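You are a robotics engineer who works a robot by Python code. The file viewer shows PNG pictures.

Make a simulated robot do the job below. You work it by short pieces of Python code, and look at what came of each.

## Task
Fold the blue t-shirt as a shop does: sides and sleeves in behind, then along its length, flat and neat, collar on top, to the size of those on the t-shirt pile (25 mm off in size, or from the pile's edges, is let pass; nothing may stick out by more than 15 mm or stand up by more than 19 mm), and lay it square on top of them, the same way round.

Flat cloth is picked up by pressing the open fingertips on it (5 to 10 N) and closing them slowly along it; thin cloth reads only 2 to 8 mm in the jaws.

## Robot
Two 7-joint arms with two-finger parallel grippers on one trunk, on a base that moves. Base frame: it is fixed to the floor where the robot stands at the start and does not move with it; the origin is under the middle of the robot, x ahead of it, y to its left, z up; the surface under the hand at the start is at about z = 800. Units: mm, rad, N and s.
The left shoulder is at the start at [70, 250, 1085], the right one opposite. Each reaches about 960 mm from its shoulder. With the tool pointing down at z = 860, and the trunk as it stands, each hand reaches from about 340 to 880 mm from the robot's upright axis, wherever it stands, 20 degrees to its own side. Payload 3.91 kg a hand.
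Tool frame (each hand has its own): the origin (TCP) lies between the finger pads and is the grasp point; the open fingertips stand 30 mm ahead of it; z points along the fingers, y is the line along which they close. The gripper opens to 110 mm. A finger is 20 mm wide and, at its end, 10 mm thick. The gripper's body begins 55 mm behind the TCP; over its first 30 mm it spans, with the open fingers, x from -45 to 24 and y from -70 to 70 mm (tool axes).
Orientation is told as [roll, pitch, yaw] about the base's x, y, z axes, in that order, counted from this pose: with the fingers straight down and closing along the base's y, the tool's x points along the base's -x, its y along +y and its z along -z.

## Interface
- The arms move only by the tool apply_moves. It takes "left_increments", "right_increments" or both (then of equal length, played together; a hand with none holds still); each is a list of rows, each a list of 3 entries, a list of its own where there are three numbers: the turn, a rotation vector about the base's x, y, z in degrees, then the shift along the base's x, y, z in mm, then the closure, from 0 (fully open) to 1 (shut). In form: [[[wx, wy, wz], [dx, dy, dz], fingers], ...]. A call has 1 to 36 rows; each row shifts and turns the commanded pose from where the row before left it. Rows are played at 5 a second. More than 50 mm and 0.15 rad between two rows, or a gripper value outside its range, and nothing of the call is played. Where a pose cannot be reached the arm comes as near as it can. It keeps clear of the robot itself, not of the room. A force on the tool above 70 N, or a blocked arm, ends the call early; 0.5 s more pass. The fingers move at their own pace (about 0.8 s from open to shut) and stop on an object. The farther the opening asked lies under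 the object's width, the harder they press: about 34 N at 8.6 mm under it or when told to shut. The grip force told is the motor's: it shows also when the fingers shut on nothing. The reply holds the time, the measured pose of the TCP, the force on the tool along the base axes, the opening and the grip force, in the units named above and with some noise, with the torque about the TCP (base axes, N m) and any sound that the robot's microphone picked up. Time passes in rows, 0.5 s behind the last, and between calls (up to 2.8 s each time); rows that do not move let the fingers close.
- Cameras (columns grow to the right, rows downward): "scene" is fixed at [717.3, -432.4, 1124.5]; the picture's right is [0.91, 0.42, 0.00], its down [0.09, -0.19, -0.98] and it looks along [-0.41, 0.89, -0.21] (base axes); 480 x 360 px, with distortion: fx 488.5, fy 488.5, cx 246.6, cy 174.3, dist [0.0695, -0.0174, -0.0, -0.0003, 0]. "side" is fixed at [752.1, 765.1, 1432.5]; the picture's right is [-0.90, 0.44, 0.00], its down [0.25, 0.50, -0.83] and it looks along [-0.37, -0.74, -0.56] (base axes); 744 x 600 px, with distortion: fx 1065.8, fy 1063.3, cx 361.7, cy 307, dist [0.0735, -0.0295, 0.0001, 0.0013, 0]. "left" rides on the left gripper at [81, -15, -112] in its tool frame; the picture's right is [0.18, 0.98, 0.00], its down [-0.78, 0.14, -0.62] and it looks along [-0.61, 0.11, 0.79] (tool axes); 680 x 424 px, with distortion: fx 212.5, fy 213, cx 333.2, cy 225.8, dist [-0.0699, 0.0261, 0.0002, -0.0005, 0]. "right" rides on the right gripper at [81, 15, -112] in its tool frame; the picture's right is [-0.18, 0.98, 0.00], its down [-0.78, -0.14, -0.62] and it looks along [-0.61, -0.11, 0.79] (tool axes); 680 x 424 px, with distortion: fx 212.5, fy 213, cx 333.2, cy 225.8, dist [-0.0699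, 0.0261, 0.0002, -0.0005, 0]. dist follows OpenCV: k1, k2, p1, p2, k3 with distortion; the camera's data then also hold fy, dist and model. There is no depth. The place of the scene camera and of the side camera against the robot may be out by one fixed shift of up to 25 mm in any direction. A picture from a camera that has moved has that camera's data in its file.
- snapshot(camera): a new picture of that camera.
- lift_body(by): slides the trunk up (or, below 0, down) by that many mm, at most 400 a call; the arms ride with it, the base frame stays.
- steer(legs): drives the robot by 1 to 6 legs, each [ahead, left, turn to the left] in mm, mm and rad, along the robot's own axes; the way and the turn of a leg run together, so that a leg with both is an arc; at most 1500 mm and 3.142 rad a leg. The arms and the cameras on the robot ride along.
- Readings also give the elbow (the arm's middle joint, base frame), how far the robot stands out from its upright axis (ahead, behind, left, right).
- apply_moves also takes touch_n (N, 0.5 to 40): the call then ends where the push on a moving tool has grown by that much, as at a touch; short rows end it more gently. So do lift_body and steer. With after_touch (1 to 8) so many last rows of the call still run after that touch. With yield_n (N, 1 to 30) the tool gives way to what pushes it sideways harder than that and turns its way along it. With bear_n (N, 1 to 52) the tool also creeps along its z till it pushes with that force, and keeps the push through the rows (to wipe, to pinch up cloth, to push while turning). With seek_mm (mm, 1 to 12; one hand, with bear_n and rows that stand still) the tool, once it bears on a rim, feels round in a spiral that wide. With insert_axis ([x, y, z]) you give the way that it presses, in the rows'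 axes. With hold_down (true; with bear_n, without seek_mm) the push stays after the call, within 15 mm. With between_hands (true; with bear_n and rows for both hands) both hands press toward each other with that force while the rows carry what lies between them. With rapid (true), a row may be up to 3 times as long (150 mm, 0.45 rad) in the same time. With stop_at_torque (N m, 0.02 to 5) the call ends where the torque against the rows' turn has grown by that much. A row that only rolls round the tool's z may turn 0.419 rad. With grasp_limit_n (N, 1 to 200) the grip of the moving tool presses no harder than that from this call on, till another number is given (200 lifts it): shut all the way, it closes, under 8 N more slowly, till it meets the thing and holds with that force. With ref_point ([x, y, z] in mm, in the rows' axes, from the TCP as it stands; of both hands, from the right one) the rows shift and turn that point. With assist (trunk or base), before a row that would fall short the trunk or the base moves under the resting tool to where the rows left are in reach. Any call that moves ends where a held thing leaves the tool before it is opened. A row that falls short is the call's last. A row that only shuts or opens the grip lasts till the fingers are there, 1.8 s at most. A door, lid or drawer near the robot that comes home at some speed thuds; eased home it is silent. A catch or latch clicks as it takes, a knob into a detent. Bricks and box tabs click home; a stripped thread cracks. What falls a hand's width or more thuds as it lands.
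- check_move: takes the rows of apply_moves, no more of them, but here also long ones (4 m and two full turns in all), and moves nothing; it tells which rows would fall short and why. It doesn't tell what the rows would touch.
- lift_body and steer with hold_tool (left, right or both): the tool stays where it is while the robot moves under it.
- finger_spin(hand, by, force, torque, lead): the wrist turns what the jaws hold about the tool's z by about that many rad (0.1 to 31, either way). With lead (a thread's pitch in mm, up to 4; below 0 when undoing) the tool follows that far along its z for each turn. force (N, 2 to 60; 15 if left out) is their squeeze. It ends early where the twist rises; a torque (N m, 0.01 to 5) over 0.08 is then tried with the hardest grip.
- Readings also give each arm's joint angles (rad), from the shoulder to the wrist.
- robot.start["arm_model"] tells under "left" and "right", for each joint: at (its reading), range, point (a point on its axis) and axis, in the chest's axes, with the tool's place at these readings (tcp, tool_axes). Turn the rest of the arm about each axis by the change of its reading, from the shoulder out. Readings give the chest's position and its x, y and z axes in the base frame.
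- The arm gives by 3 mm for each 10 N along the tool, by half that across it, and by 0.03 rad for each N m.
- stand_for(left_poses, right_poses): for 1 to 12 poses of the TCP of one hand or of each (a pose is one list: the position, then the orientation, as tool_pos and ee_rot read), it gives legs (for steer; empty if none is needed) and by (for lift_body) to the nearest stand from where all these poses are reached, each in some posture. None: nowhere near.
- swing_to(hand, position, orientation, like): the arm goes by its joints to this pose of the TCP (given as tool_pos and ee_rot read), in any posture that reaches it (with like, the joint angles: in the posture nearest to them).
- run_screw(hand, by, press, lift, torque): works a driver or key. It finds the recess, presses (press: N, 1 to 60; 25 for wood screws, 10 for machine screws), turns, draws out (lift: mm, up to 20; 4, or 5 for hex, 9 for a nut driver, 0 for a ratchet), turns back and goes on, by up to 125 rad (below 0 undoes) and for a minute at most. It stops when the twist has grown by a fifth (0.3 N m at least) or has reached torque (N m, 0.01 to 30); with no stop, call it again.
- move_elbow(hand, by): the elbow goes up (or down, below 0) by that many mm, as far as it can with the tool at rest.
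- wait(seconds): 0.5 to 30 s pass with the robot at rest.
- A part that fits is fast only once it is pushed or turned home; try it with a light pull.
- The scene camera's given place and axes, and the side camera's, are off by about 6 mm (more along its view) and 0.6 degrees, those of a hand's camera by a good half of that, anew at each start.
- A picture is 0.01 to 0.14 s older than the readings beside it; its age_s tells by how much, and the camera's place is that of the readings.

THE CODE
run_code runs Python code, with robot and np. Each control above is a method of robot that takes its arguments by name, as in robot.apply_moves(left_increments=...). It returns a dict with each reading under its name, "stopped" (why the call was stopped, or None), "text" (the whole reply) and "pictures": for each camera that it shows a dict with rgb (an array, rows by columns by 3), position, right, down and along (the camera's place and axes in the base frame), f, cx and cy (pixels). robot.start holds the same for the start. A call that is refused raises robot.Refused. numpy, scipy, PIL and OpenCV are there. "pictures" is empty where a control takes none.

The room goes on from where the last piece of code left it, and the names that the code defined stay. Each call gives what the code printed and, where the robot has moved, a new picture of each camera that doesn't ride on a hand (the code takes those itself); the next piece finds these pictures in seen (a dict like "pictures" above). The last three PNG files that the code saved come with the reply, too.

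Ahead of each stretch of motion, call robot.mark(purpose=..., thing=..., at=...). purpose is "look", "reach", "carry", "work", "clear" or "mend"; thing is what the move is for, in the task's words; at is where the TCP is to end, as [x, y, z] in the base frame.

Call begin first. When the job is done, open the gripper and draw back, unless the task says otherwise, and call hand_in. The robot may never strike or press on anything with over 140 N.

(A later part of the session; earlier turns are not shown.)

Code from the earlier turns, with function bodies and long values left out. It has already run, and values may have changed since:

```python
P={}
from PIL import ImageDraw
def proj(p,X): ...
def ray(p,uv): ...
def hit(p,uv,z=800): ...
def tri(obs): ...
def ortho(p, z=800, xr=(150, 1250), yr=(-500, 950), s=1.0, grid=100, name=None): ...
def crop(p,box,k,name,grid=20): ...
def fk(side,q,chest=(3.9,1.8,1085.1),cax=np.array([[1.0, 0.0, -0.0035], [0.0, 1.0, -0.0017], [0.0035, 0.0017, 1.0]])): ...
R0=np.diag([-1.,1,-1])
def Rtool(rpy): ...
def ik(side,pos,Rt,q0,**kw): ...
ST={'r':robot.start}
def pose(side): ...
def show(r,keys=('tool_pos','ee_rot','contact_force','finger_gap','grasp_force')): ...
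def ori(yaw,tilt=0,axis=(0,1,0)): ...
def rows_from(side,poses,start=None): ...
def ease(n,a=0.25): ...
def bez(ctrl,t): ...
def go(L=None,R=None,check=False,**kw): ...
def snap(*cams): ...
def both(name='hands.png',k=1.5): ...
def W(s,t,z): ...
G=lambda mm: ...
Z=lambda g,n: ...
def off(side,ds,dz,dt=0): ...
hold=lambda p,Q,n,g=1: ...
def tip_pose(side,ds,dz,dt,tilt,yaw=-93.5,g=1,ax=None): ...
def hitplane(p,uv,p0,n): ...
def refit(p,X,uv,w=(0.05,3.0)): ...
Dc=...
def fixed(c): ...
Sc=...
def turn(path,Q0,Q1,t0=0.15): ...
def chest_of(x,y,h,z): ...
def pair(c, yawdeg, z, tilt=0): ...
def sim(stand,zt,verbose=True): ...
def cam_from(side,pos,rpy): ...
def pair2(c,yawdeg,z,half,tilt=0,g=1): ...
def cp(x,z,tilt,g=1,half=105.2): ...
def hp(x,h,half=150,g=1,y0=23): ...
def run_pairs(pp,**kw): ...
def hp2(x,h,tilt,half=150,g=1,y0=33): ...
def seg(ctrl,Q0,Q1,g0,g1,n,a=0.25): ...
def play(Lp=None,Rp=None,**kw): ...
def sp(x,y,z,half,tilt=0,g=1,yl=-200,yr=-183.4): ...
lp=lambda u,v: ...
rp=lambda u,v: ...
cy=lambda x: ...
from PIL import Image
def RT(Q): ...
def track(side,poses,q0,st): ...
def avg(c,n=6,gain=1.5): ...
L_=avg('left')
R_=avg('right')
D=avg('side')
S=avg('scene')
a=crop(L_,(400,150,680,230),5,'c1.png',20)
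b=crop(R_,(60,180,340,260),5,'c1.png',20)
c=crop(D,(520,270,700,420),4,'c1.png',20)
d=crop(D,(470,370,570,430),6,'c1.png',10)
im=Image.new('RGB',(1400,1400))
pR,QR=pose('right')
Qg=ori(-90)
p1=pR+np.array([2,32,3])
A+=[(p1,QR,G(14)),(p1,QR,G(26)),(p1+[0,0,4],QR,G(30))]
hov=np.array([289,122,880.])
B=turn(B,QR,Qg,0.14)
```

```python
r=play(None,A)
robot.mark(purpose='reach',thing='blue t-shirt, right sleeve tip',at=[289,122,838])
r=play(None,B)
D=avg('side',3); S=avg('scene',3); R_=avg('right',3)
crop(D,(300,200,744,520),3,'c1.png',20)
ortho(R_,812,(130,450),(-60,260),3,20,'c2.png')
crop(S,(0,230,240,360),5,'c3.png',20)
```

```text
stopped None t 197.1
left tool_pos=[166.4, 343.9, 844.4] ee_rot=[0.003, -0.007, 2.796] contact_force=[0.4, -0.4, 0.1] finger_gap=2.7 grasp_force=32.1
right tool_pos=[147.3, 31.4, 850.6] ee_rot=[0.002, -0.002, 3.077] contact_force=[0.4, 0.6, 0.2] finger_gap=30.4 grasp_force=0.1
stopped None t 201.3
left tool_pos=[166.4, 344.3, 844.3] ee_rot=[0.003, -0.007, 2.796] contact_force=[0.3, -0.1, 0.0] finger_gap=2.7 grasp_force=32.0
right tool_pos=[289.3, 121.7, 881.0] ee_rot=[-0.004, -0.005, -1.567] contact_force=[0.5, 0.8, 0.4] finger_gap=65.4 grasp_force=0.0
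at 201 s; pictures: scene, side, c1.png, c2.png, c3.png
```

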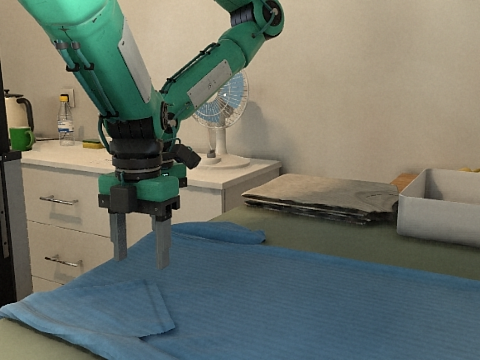

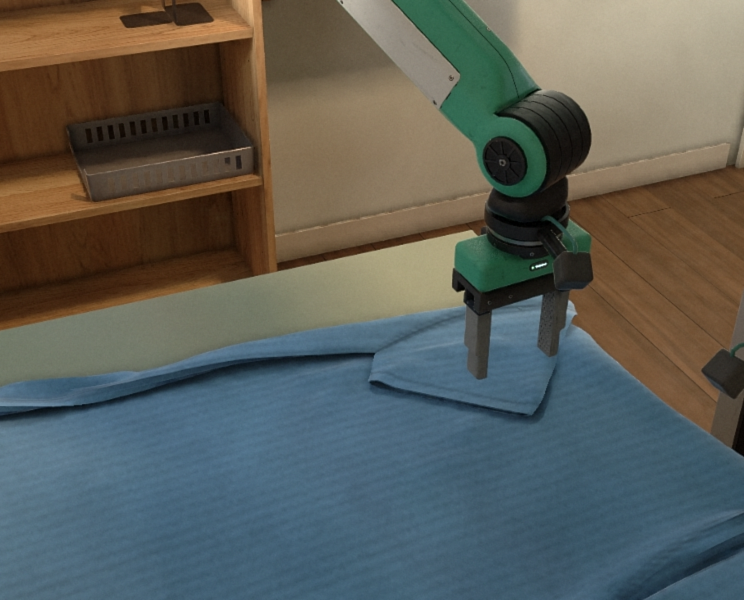

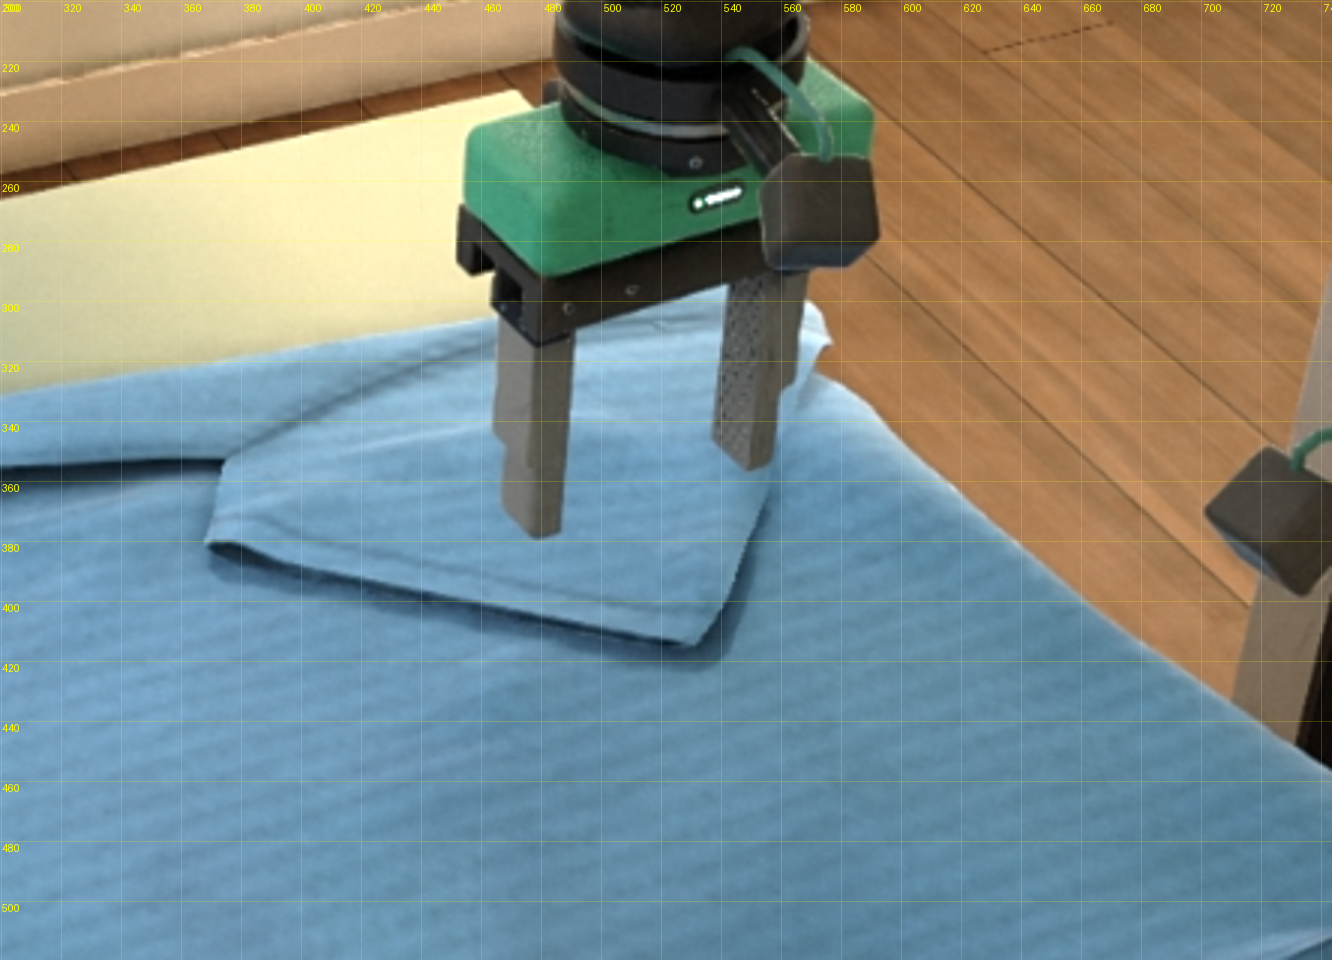

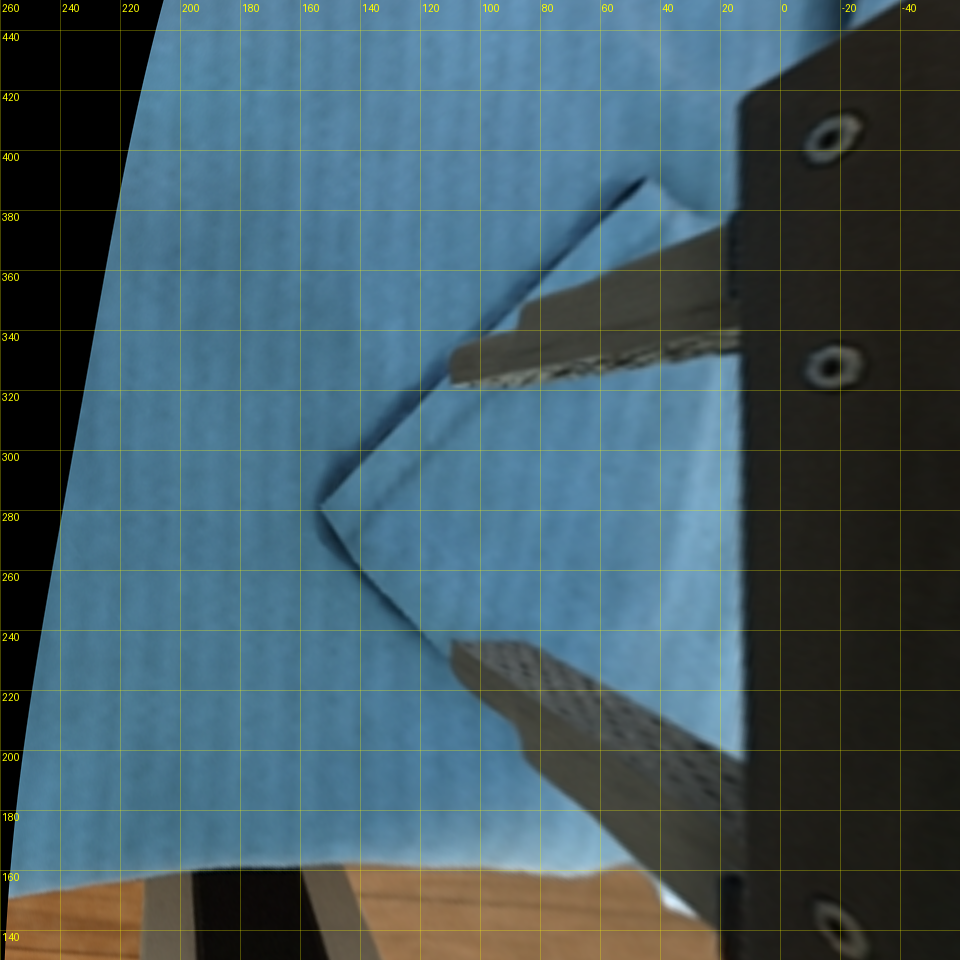

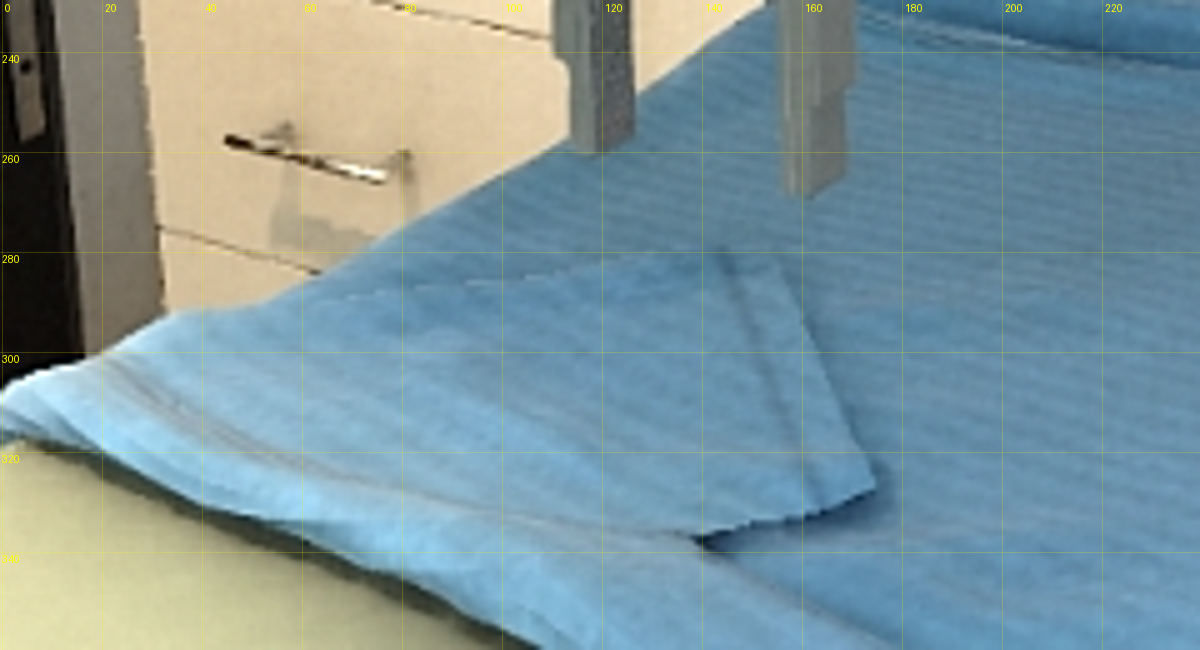

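```python
def tips(side,gap=None):
    p,Q=pose(side); M=Q.as_matrix()@R0; g=ST['r'][side+'_finger_gap'] if gap is None else gap
    return np.array([p+M@np.array([a,s*(g/2+b),30]) for s in(1,-1) for b in(0,10) for a in(-10,10)])
def overlay(p,box,k,pts,name=None,grid=0):
    im=crop(p,box,k,'tmp.png',grid); d=ImageDraw.Draw(im)
    for u,v in proj(p,np.array(pts)):
        if np.isfinite(u):
            x,y=(u-box[0]+.5)*k,(v-box[1]+.5)*k; d.ellipse([x-2,y-2,x+2,y+2],fill=(255,0,0))
    if name: im.save(name)
    return im
T=tips('right')
print(tri([(D,(531,414.5)),(S,(154,280))]))
uv=proj(R_,np.array([281,153,812.])); print(uv, tri([(D,(531,414.5)),(S,(154,280)),(R_,uv)]), tri([(D,(531,414.5)),(R_,uv)]))
a=overlay(D,(450,330,580,430),6,T); b=overlay(S,(100,240,180,300),8,T); c=overlay(R_,(240,90,420,220),4,T)
im=Image.new('RGB',(1430,1130)); im.paste(a,(0,0)); im.paste(b,(790,0)); im.paste(c,(0,605)); im.save('c1.png')
```

```text
(array([288.9, 147.2, 811.2]), [np.float64(0.37031804020165776), np.float64(0.37031804020171766)])
[317.2 141.4] (array([285.2, 149.8, 809.9]), [np.float64(4.499274995845104), np.float64(1.891658023821199), np.float64(5.185408321571022)]) (array([284.1, 148.9, 809.4]), [np.float64(4.741637014316834), np.float64(4.741637014316794)])
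at 201 s; pictures: tmp.png, c1.png
```

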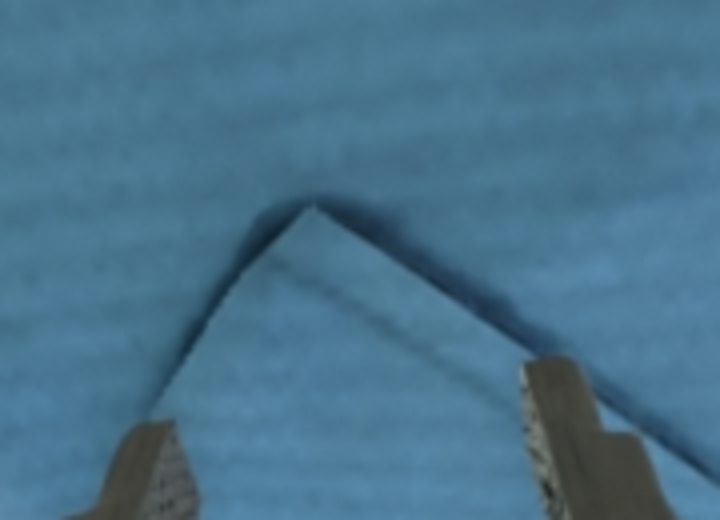

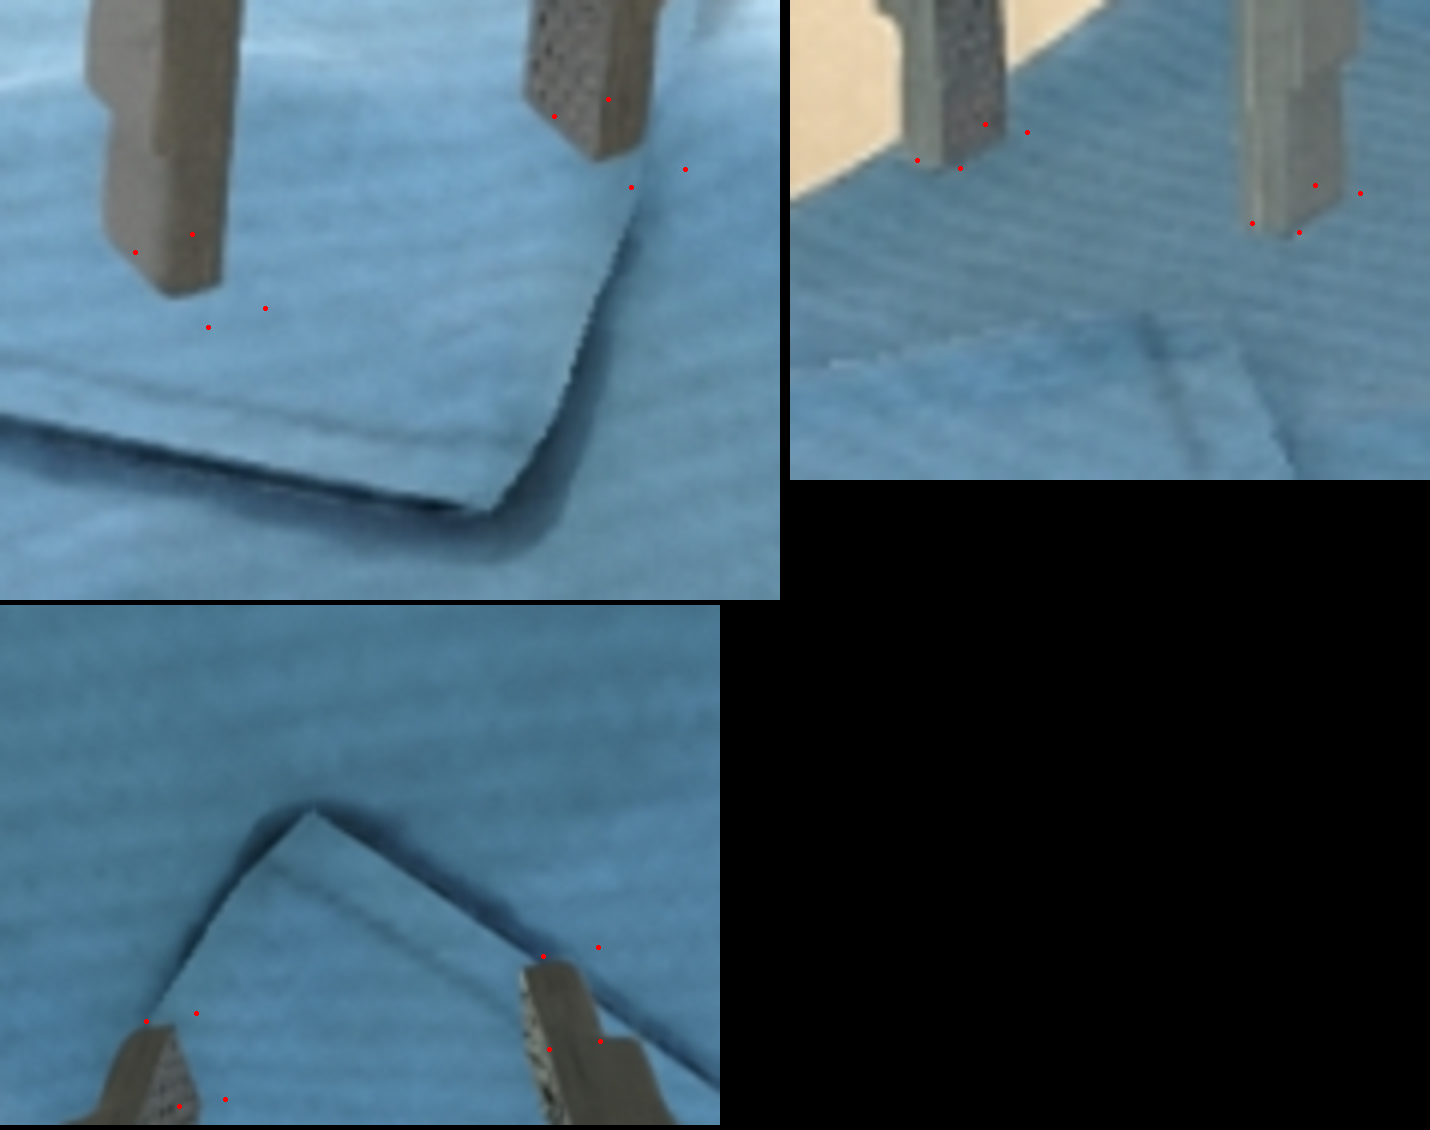

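```python
pR,QR=pose('right')
t=np.array([287,135,841.])
A=seg([pR,[287,135,865],t],QR,Qg,G(66),G(72),4)
A+=[(t-[0,0,i],Qg,G(72)) for i in range(1,10)]
r=play(None,A,touch_n=2.5)
D=avg('side',3); R_=avg('right',3)
a=crop(D,(450,330,600,440),6,'tmp.png',0); c=crop(R_,(240,110,420,220),5,'tmp.png',0)
im=Image.new('RGB',(900,1210)); im.paste(a,(0,0)); im.paste(c,(0,660)); im.save('tmp.png')
```

```text
stopped stopped in row 13 (right hand): the force on the tool changed by as much as was asked; the commanded pose now lies on the row's line, as far along as the tool got t 205.2
left tool_pos=[166.4, 344.3, 844.2] ee_rot=[0.003, -0.007, 2.796] contact_force=[0.3, -0.1, -0.1] finger_gap=2.7 grasp_force=31.9
right tool_pos=[286.8, 135.2, 834.8] ee_rot=[-0.002, -0.002, -1.569] contact_force=[0.6, -0.2, 1.7] finger_gap=72.2 grasp_force=0.1
at 205 s; pictures: scene, side, tmp.png
```

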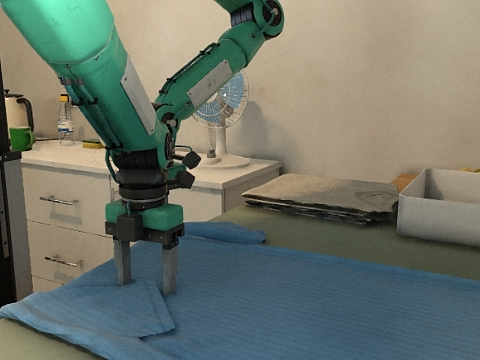

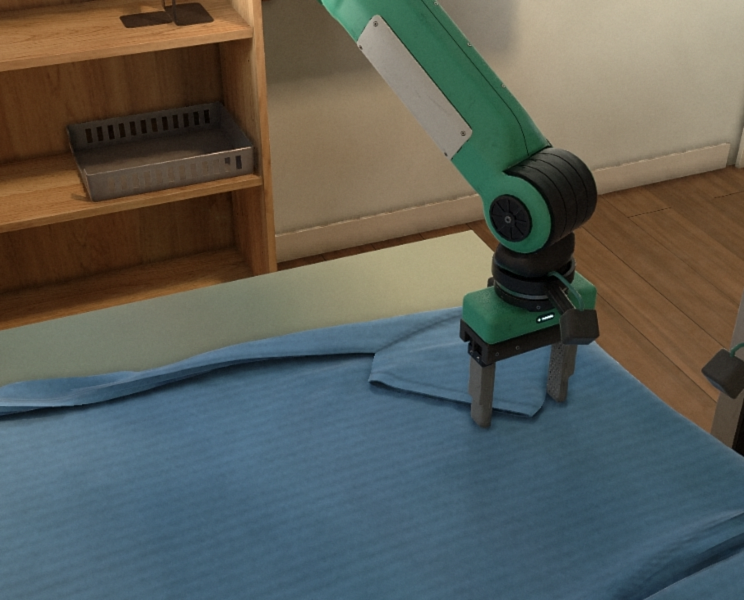

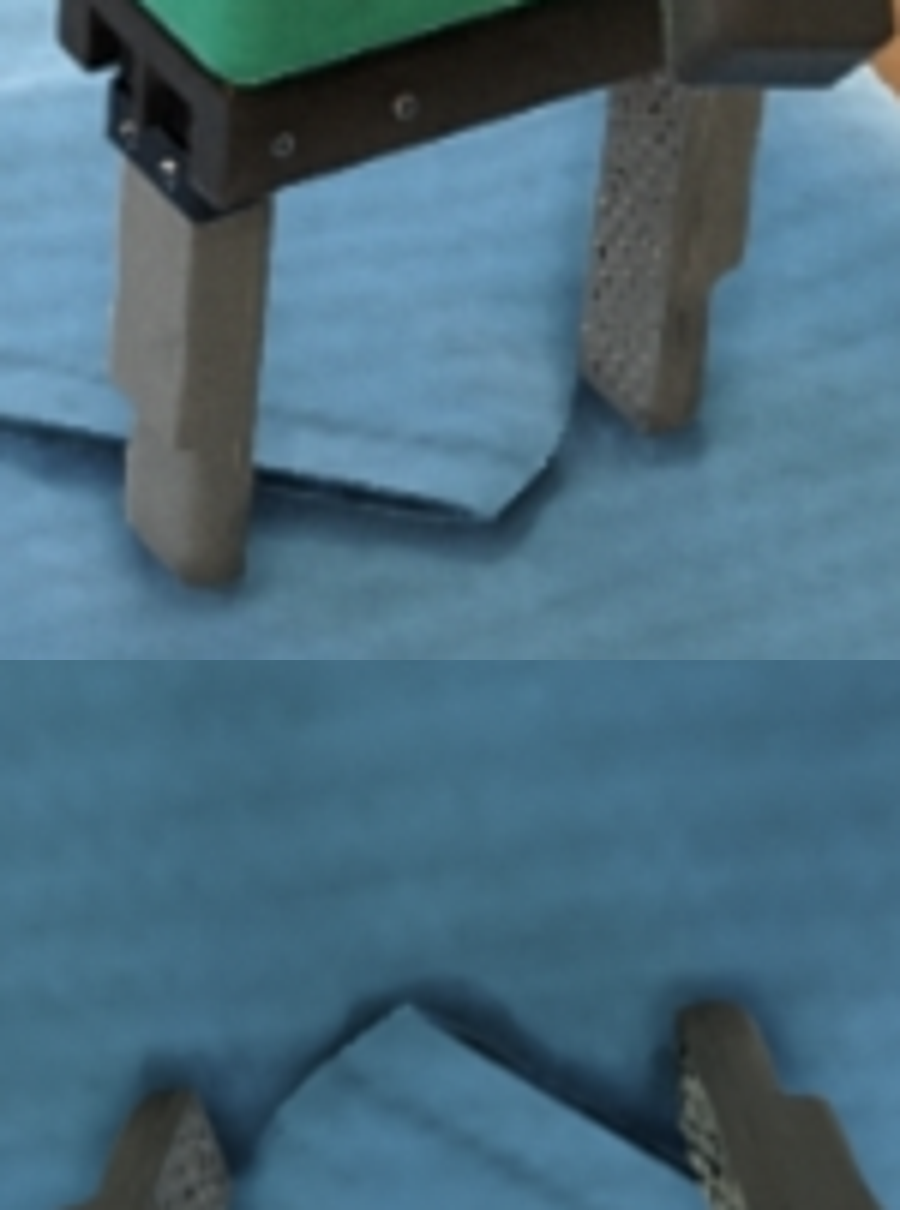

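```python
robot.mark(purpose='work',thing='blue t-shirt, right sleeve',at=[286,137,850])
rows=[[[0,0,0],[0,0,2.5],G(72)]]+[[[0,0,0],[0,0,0],G(g)] for g in(62,52,42,32,22,12,0,0)]+[[[0,0,0],[-1,2,6],1],[[0,0,0],[-1,2,7],1]]
r=robot.apply_moves(right_increments=rows); ST['r']=r; show(r)
D=avg('side',3); R_=avg('right',3); S=avg('scene',3)
a=crop(D,(420,320,600,450),5,'tmp.png',0); c=crop(R_,(240,110,420,220),5,'tmp.png',0); b=crop(S,(90,240,210,330),5,'tmp.png',0)
im=Image.new('RGB',(1500,1210)); im.paste(a,(0,0)); im.paste(c,(0,660)); im.paste(b,(900,0)); im.save('tmp.png')
```

```text
stopped None t 241.4
left tool_pos=[166.5, 344.6, 844.3] ee_rot=[0.003, -0.007, 2.796] contact_force=[0.2, -0.1, -0.1] finger_gap=2.7 grasp_force=31.6
right tool_pos=[284.8, 139.5, 850.2] ee_rot=[0.002, 0.003, -1.567] contact_force=[0.6, 0.6, 0.3] finger_gap=4.6 grasp_force=6.4
at 241 s; pictures: scene, side, tmp.png
```

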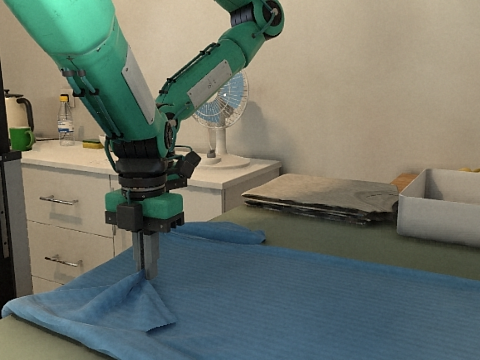

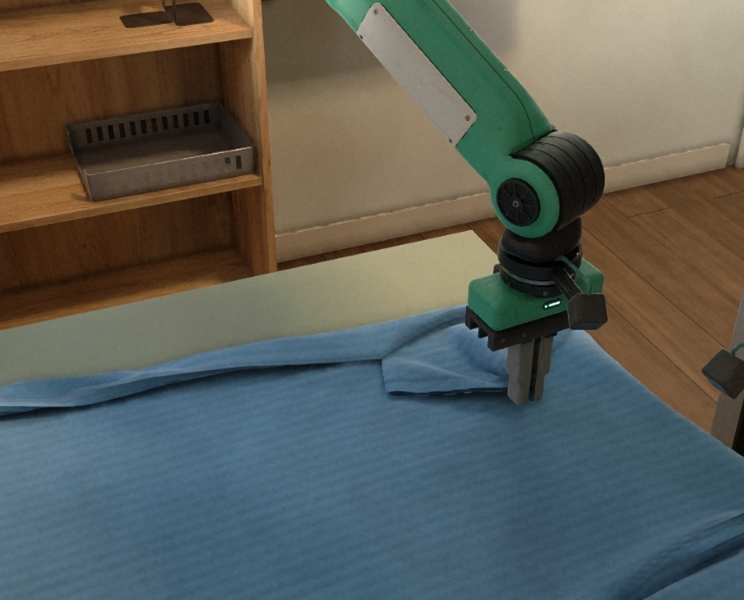

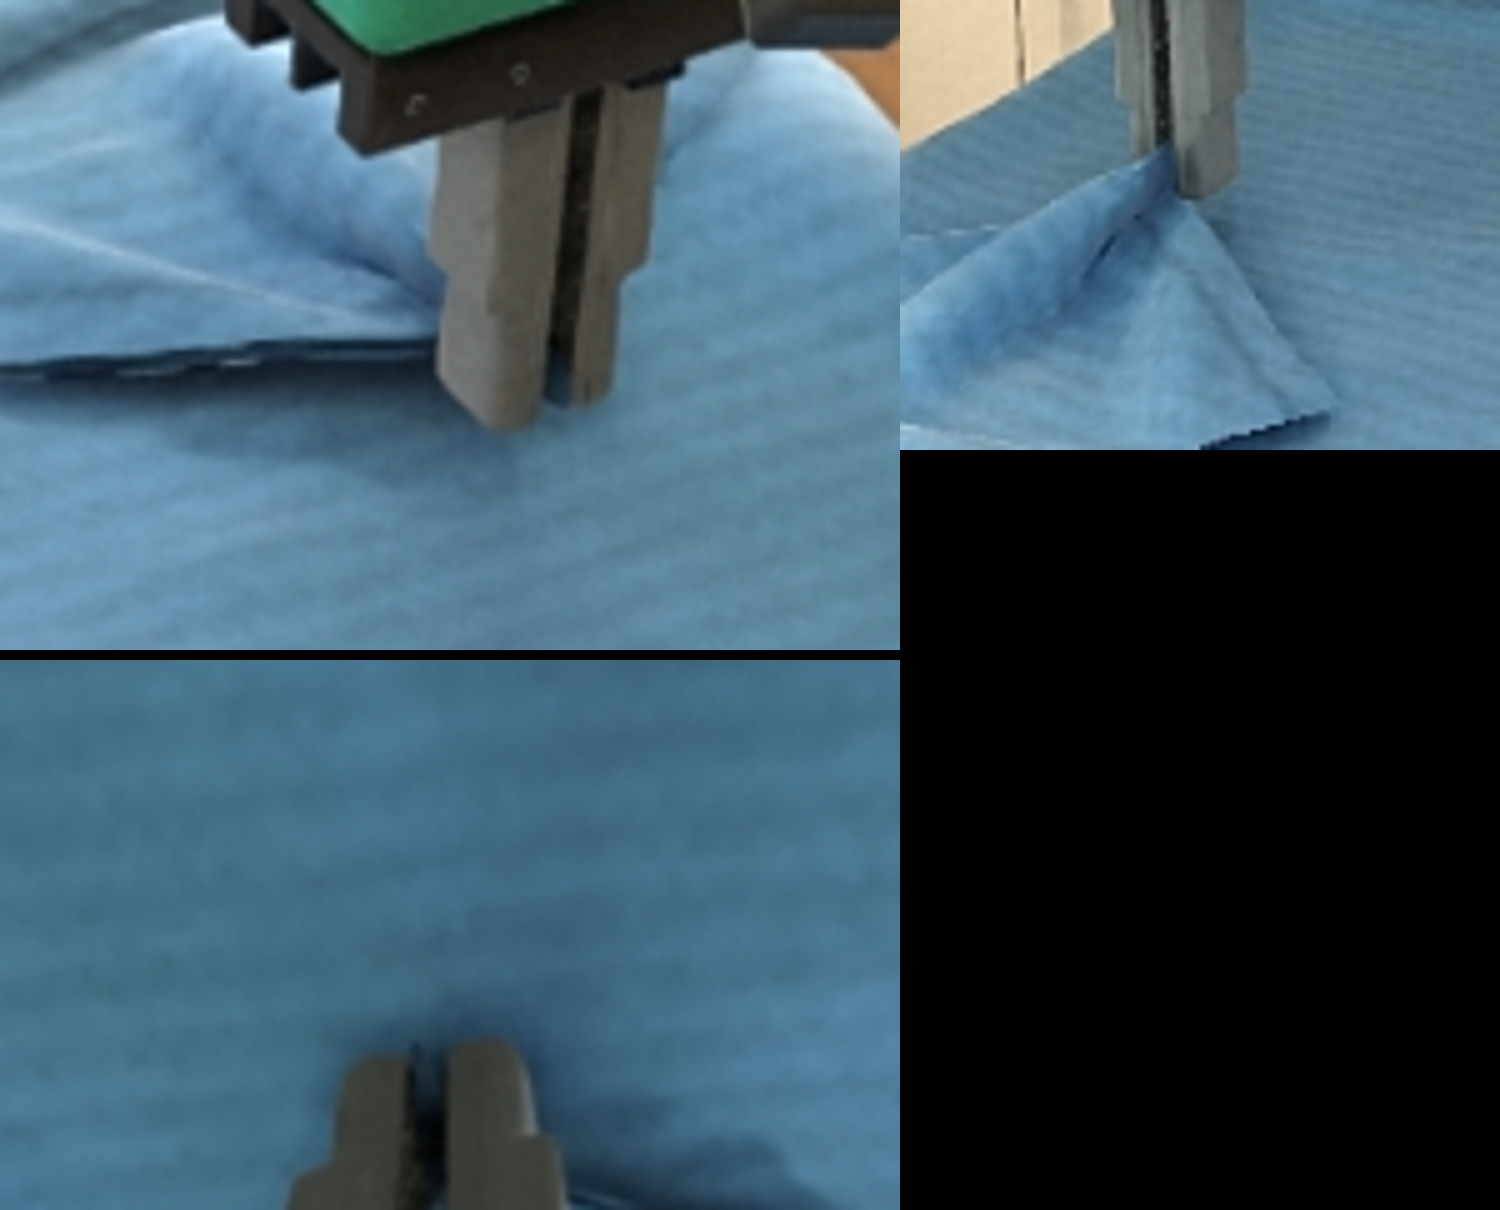

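```python
print(ST['r']['text'])
r=robot.snapshot(camera='right'); print(r['text'][:1500])
```

```text
clock: 241.4
left_tool_pos: [166.5, 344.6, 844.3]
left_ee_rot: [0.003, -0.007, 2.796]
left_contact_force: [0.2, -0.1, -0.1]
left_ft_torque: [-0.02, -0.1, -0.04]
left_finger_gap: 2.7
left_grasp_force: 31.6
left_joint angles: [0.616, 0.724, -2.121, 1.901, 0.255, -1.019, -1.634]
left_elbow: [246.1, 638.1, 1244.9]
right_tool_pos: [284.8, 139.5, 850.2]
right_ee_rot: [0.002, 0.003, -1.567]
right_contact_force: [0.6, 0.6, 0.3]
right_ft_torque: [-0.11, 0.07, -0.01]
right_finger_gap: 4.6
right_grasp_force: 6.4
right_joint angles: [0.918, 0.127, -2.236, 1.59, -2.393, 1.0, 0.374]
right_elbow: [380.1, -150.1, 1253.0]
right joints allow a turn about the tool's z of: [3.316, -3.665]
trunk travel left (down, up): [-940.0, 0.0]
robot x, y, heading: [1.3, 139.4, -0.006]
stands out: [470.0, 290.0, 590.0, 360.0]
chest position: [6.0, 138.6, 1504.8]
chest axes: [[1.0, -0.0055, -0.0026], [0.0055, 1.0, -0.001], [0.0026, 0.001, 1.0]]
taken
at 241 s; pictures: none, as the robot has not moved
```

```python
from scipy.spatial import cKDTree
def cloud(side,p,Q):
    M=Q.as_matrix()@R0; g=lambda a,b,n:np.linspace(a,b,n)
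    box=lambda X,Y,Zz:np.array([[x,y,z] for x in X for y in Y for z in Zz])
    sy=-15 if side=='left' else 15
    pts=[box(g(-10,10,2),g(-15,15,3),g(-55,30,6)),box(g(-45,24,6),g(-70,70,11),g(-120,-55,5)),box(g(62,115,4),g(sy-24,sy+24,4),g(-150,-100,4)),box(g(30,70,3),[sy],[-135])]
    pts.append(np.array([[r*np.cos(a),r*np.sin(a),z] for a in g(0,6.28,16) for z,r in((-130,45),(-160,45),(-190,60),(-220,65),(-245,50))]))
    return p+np.vstack(pts)@M.T
def gapLR(L,R):
    return cKDTree(cloud('left',*L[:2])).query(cloud('right',*R[:2]))[0].min()
def tipseg(ctrl,Q0,Q1,g0,g1,n,a=0.25):
    return [(p-30*Q.apply([0,0,-1]),Q,g) for p,Q,g in seg([np.array(c,float) for c in ctrl],Q0,Q1,g0,g1,n,a)]
tip=lambda side:pose(side)[0]+30*pose(side)[1].apply([0,0,-1])
pR,QR=pose('right'); t0=tip('right')
for lean in(25,33,40):
    Q1=ori(-80,lean,(1,0,0))
    A=tipseg([t0,t0+[-12,25,22],[256,205,835],[248,226,818]],QR,Q1,1,1,10)
    print(lean,Q1.apply([0,0,-1]),min(gapLR(pose('left'),a) for a in A),robot.check_move(right_increments=rows_from('right',A))['text'])
```

```text
25 [ 0.   0.4 -0.9] 18.932568110045196 every row is in reach
33 [ 0.   0.5 -0.8] 38.98578029728187 every row is in reach
40 [ 0.   0.6 -0.8] 44.03104258302542 every row is in reach
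at 241 s; pictures: scene, side
```

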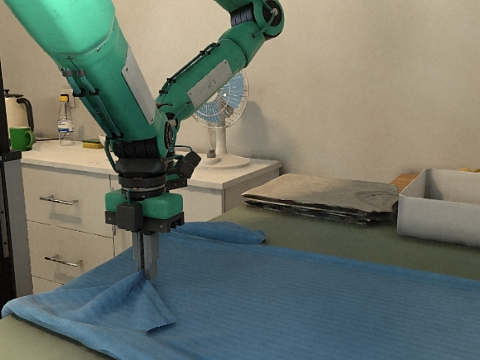

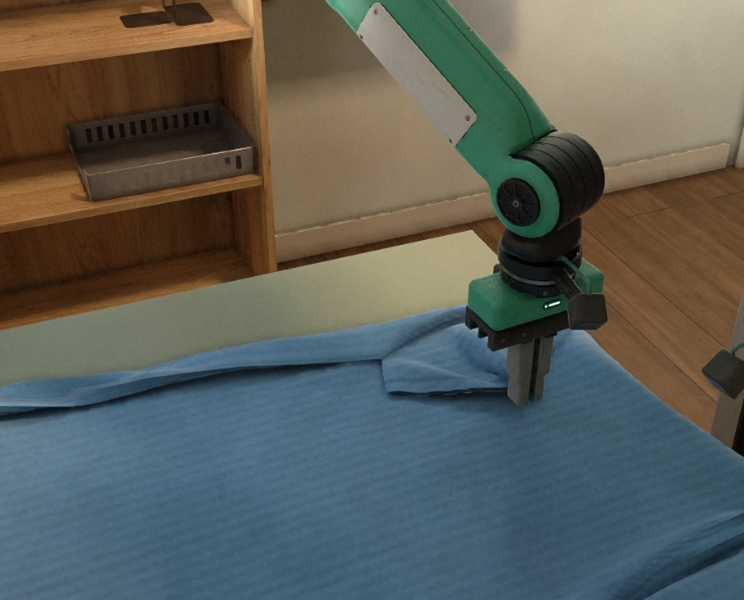

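```python
Q1=ori(-80,33,(1,0,0))
A=tipseg([t0,t0+[-12,25,20],[258,198,834],[251,220,819]],QR,Q1,1,1,10)
robot.mark(purpose='work',thing='blue t-shirt, right sleeve',at=A[-1][0].round(0).tolist())
r=play(None,A)
D=avg('side',2,1.3); S=avg('scene',2,1.3); R_=avg('right',1)
a=ortho(D,808,(100,760),(-150,300),1.6,50); b=ortho(S,808,(100,760),(-150,300),1.6,50)
im=Image.new('RGB',(a.width*2,a.height)); im.paste(a,(0,0)); im.paste(b,(a.width,0)); im.save('o1.png')
crop(D,(200,200,744,520),2,'tmp.png',0)
```

```text
stopped None t 243.9
left tool_pos=[166.5, 344.3, 844.3] ee_rot=[0.003, -0.007, 2.796] contact_force=[0.2, -0.4, -0.5] finger_gap=2.7 grasp_force=32.5
right tool_pos=[251.1, 203.5, 844.0] ee_rot=[0.108, 0.572, -1.365] contact_force=[0.8, 0.4, 0.5] finger_gap=4.6 grasp_force=6.5
at 244 s; pictures: scene, side, o1.png, tmp.png
```

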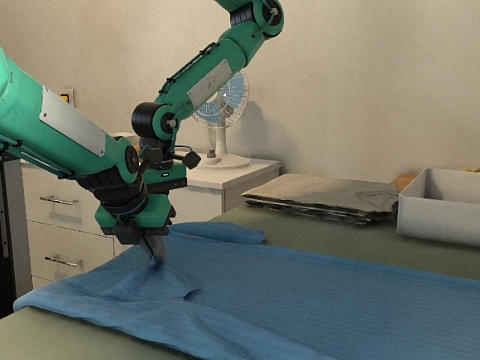

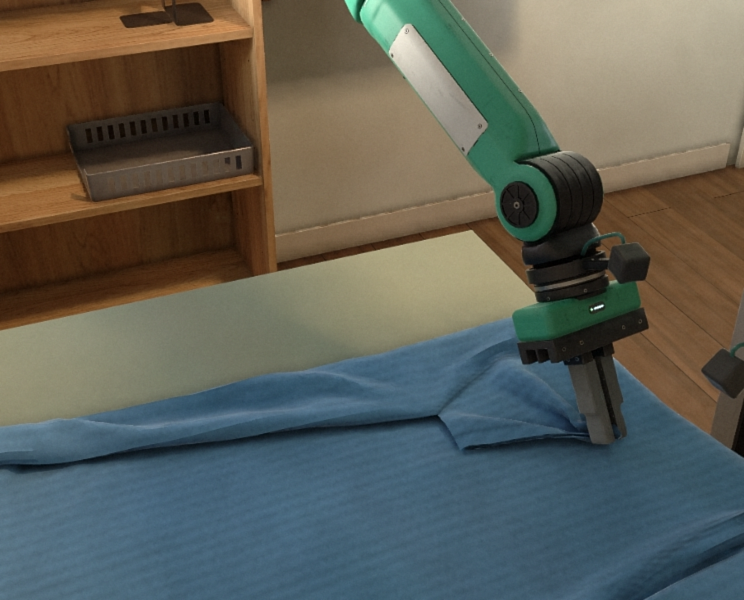

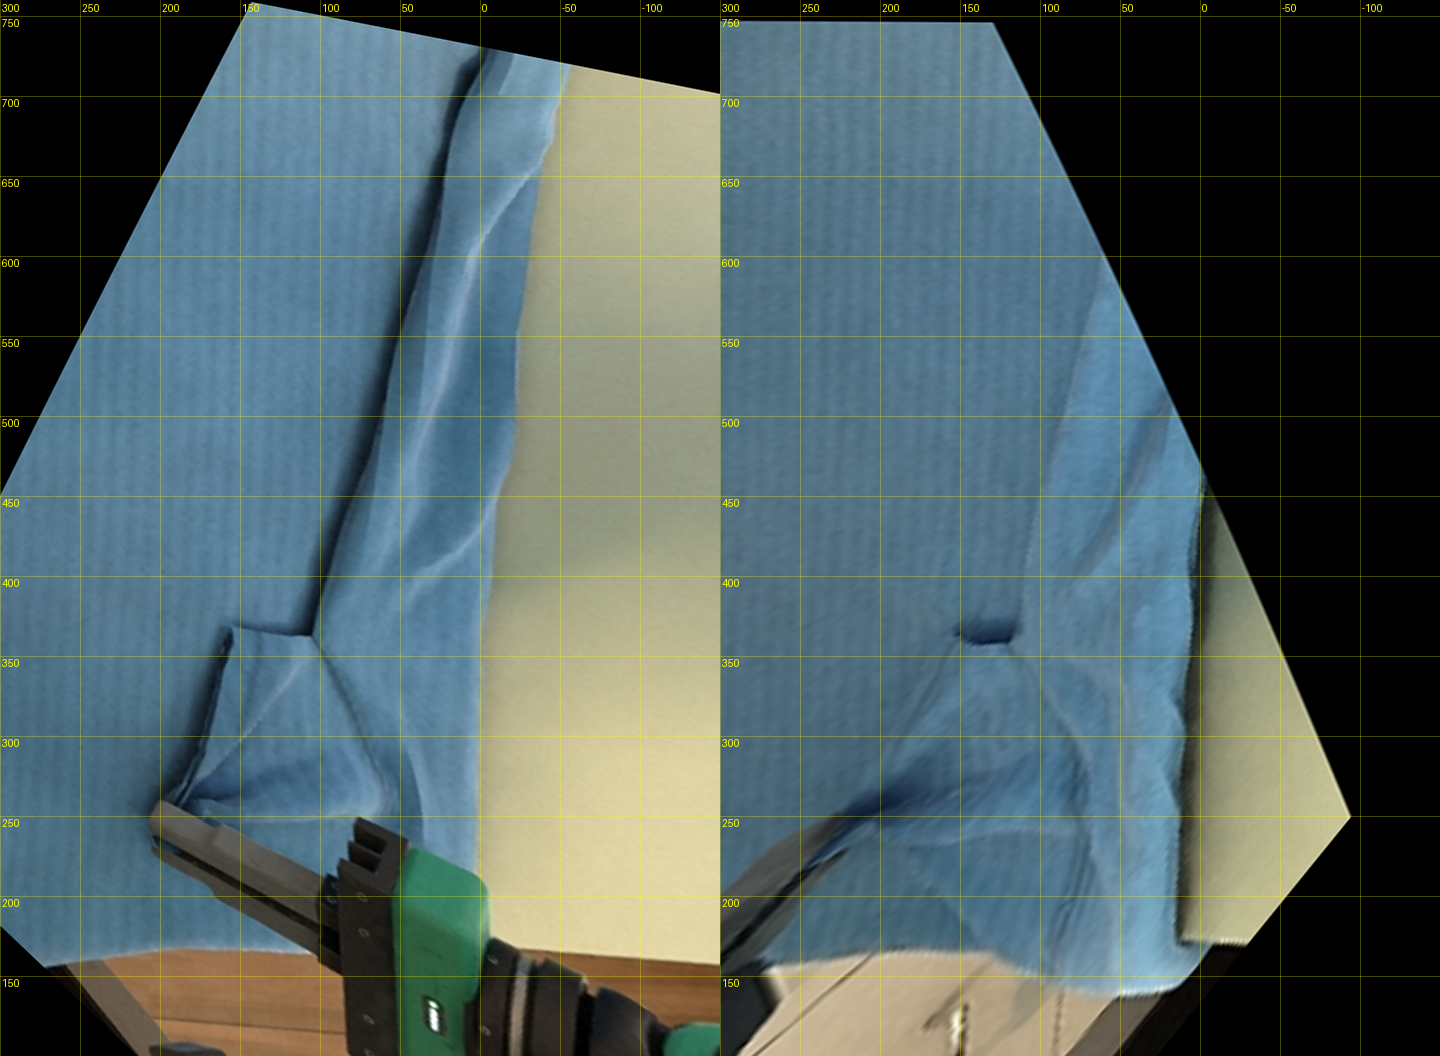

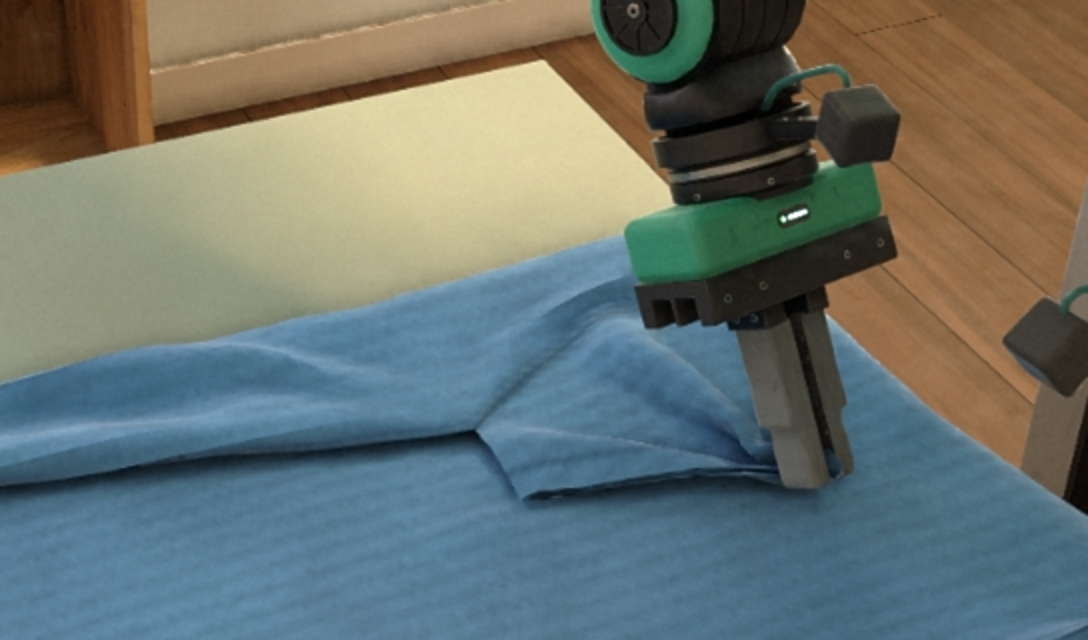

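```python
pR,QR=pose('right'); t0=tip('right')
A=tipseg([t0,t0+[-1,2,-6]],QR,QR,1,1,1)
p1=A[-1][0]
A+=[(p1+[0,0,0.3],QR,G(22)),(p1+[0,0,1],QR,G(44))]
Qh=ori(-3)
hov=np.array([650,-35,1130.])
B=seg([p1+[0,0,1],p1+[0,-20,120],[420,60,1100],hov],QR,Qh,G(44),G(45),17,0.2)
B=turn(B,QR,Qh,0.12)
print(min(gapLR(pose('left'),a) for a in A+B))
robot.mark(purpose='reach',thing='blue t-shirt, right hem corner',at=hov.tolist())
r=play(None,A+B)
if r:
    D=avg('side',2,1.3); S=avg('scene',2,1.3); R_=avg('right',4,1.3)
    a=ortho(D,808,(100,900),(-200,500),1.1,50); b=ortho(R_,808,(100,900),(-200,500),1.1,50)
    im=Image.new('RGB',(a.width*2,a.height)); im.paste(a,(0,0)); im.paste(b,(a.width,0)); im.save('o1.png')
    crop(R_,(0,0,680,330),2,'tmp.png',0)
```

```text
46.40269689958201
stopped None t 249.1
left tool_pos=[166.4, 343.8, 844.5] ee_rot=[0.003, -0.007, 2.796] contact_force=[0.1, 0.0, -0.5] finger_gap=2.7 grasp_force=31.7
right tool_pos=[650.8, -35.2, 1130.4] ee_rot=[0.004, 0.001, -0.052] contact_force=[0.3, 0.7, 0.2] finger_gap=43.7 grasp_force=0.1
at 249 s; pictures: scene, side, o1.png, tmp.png
```

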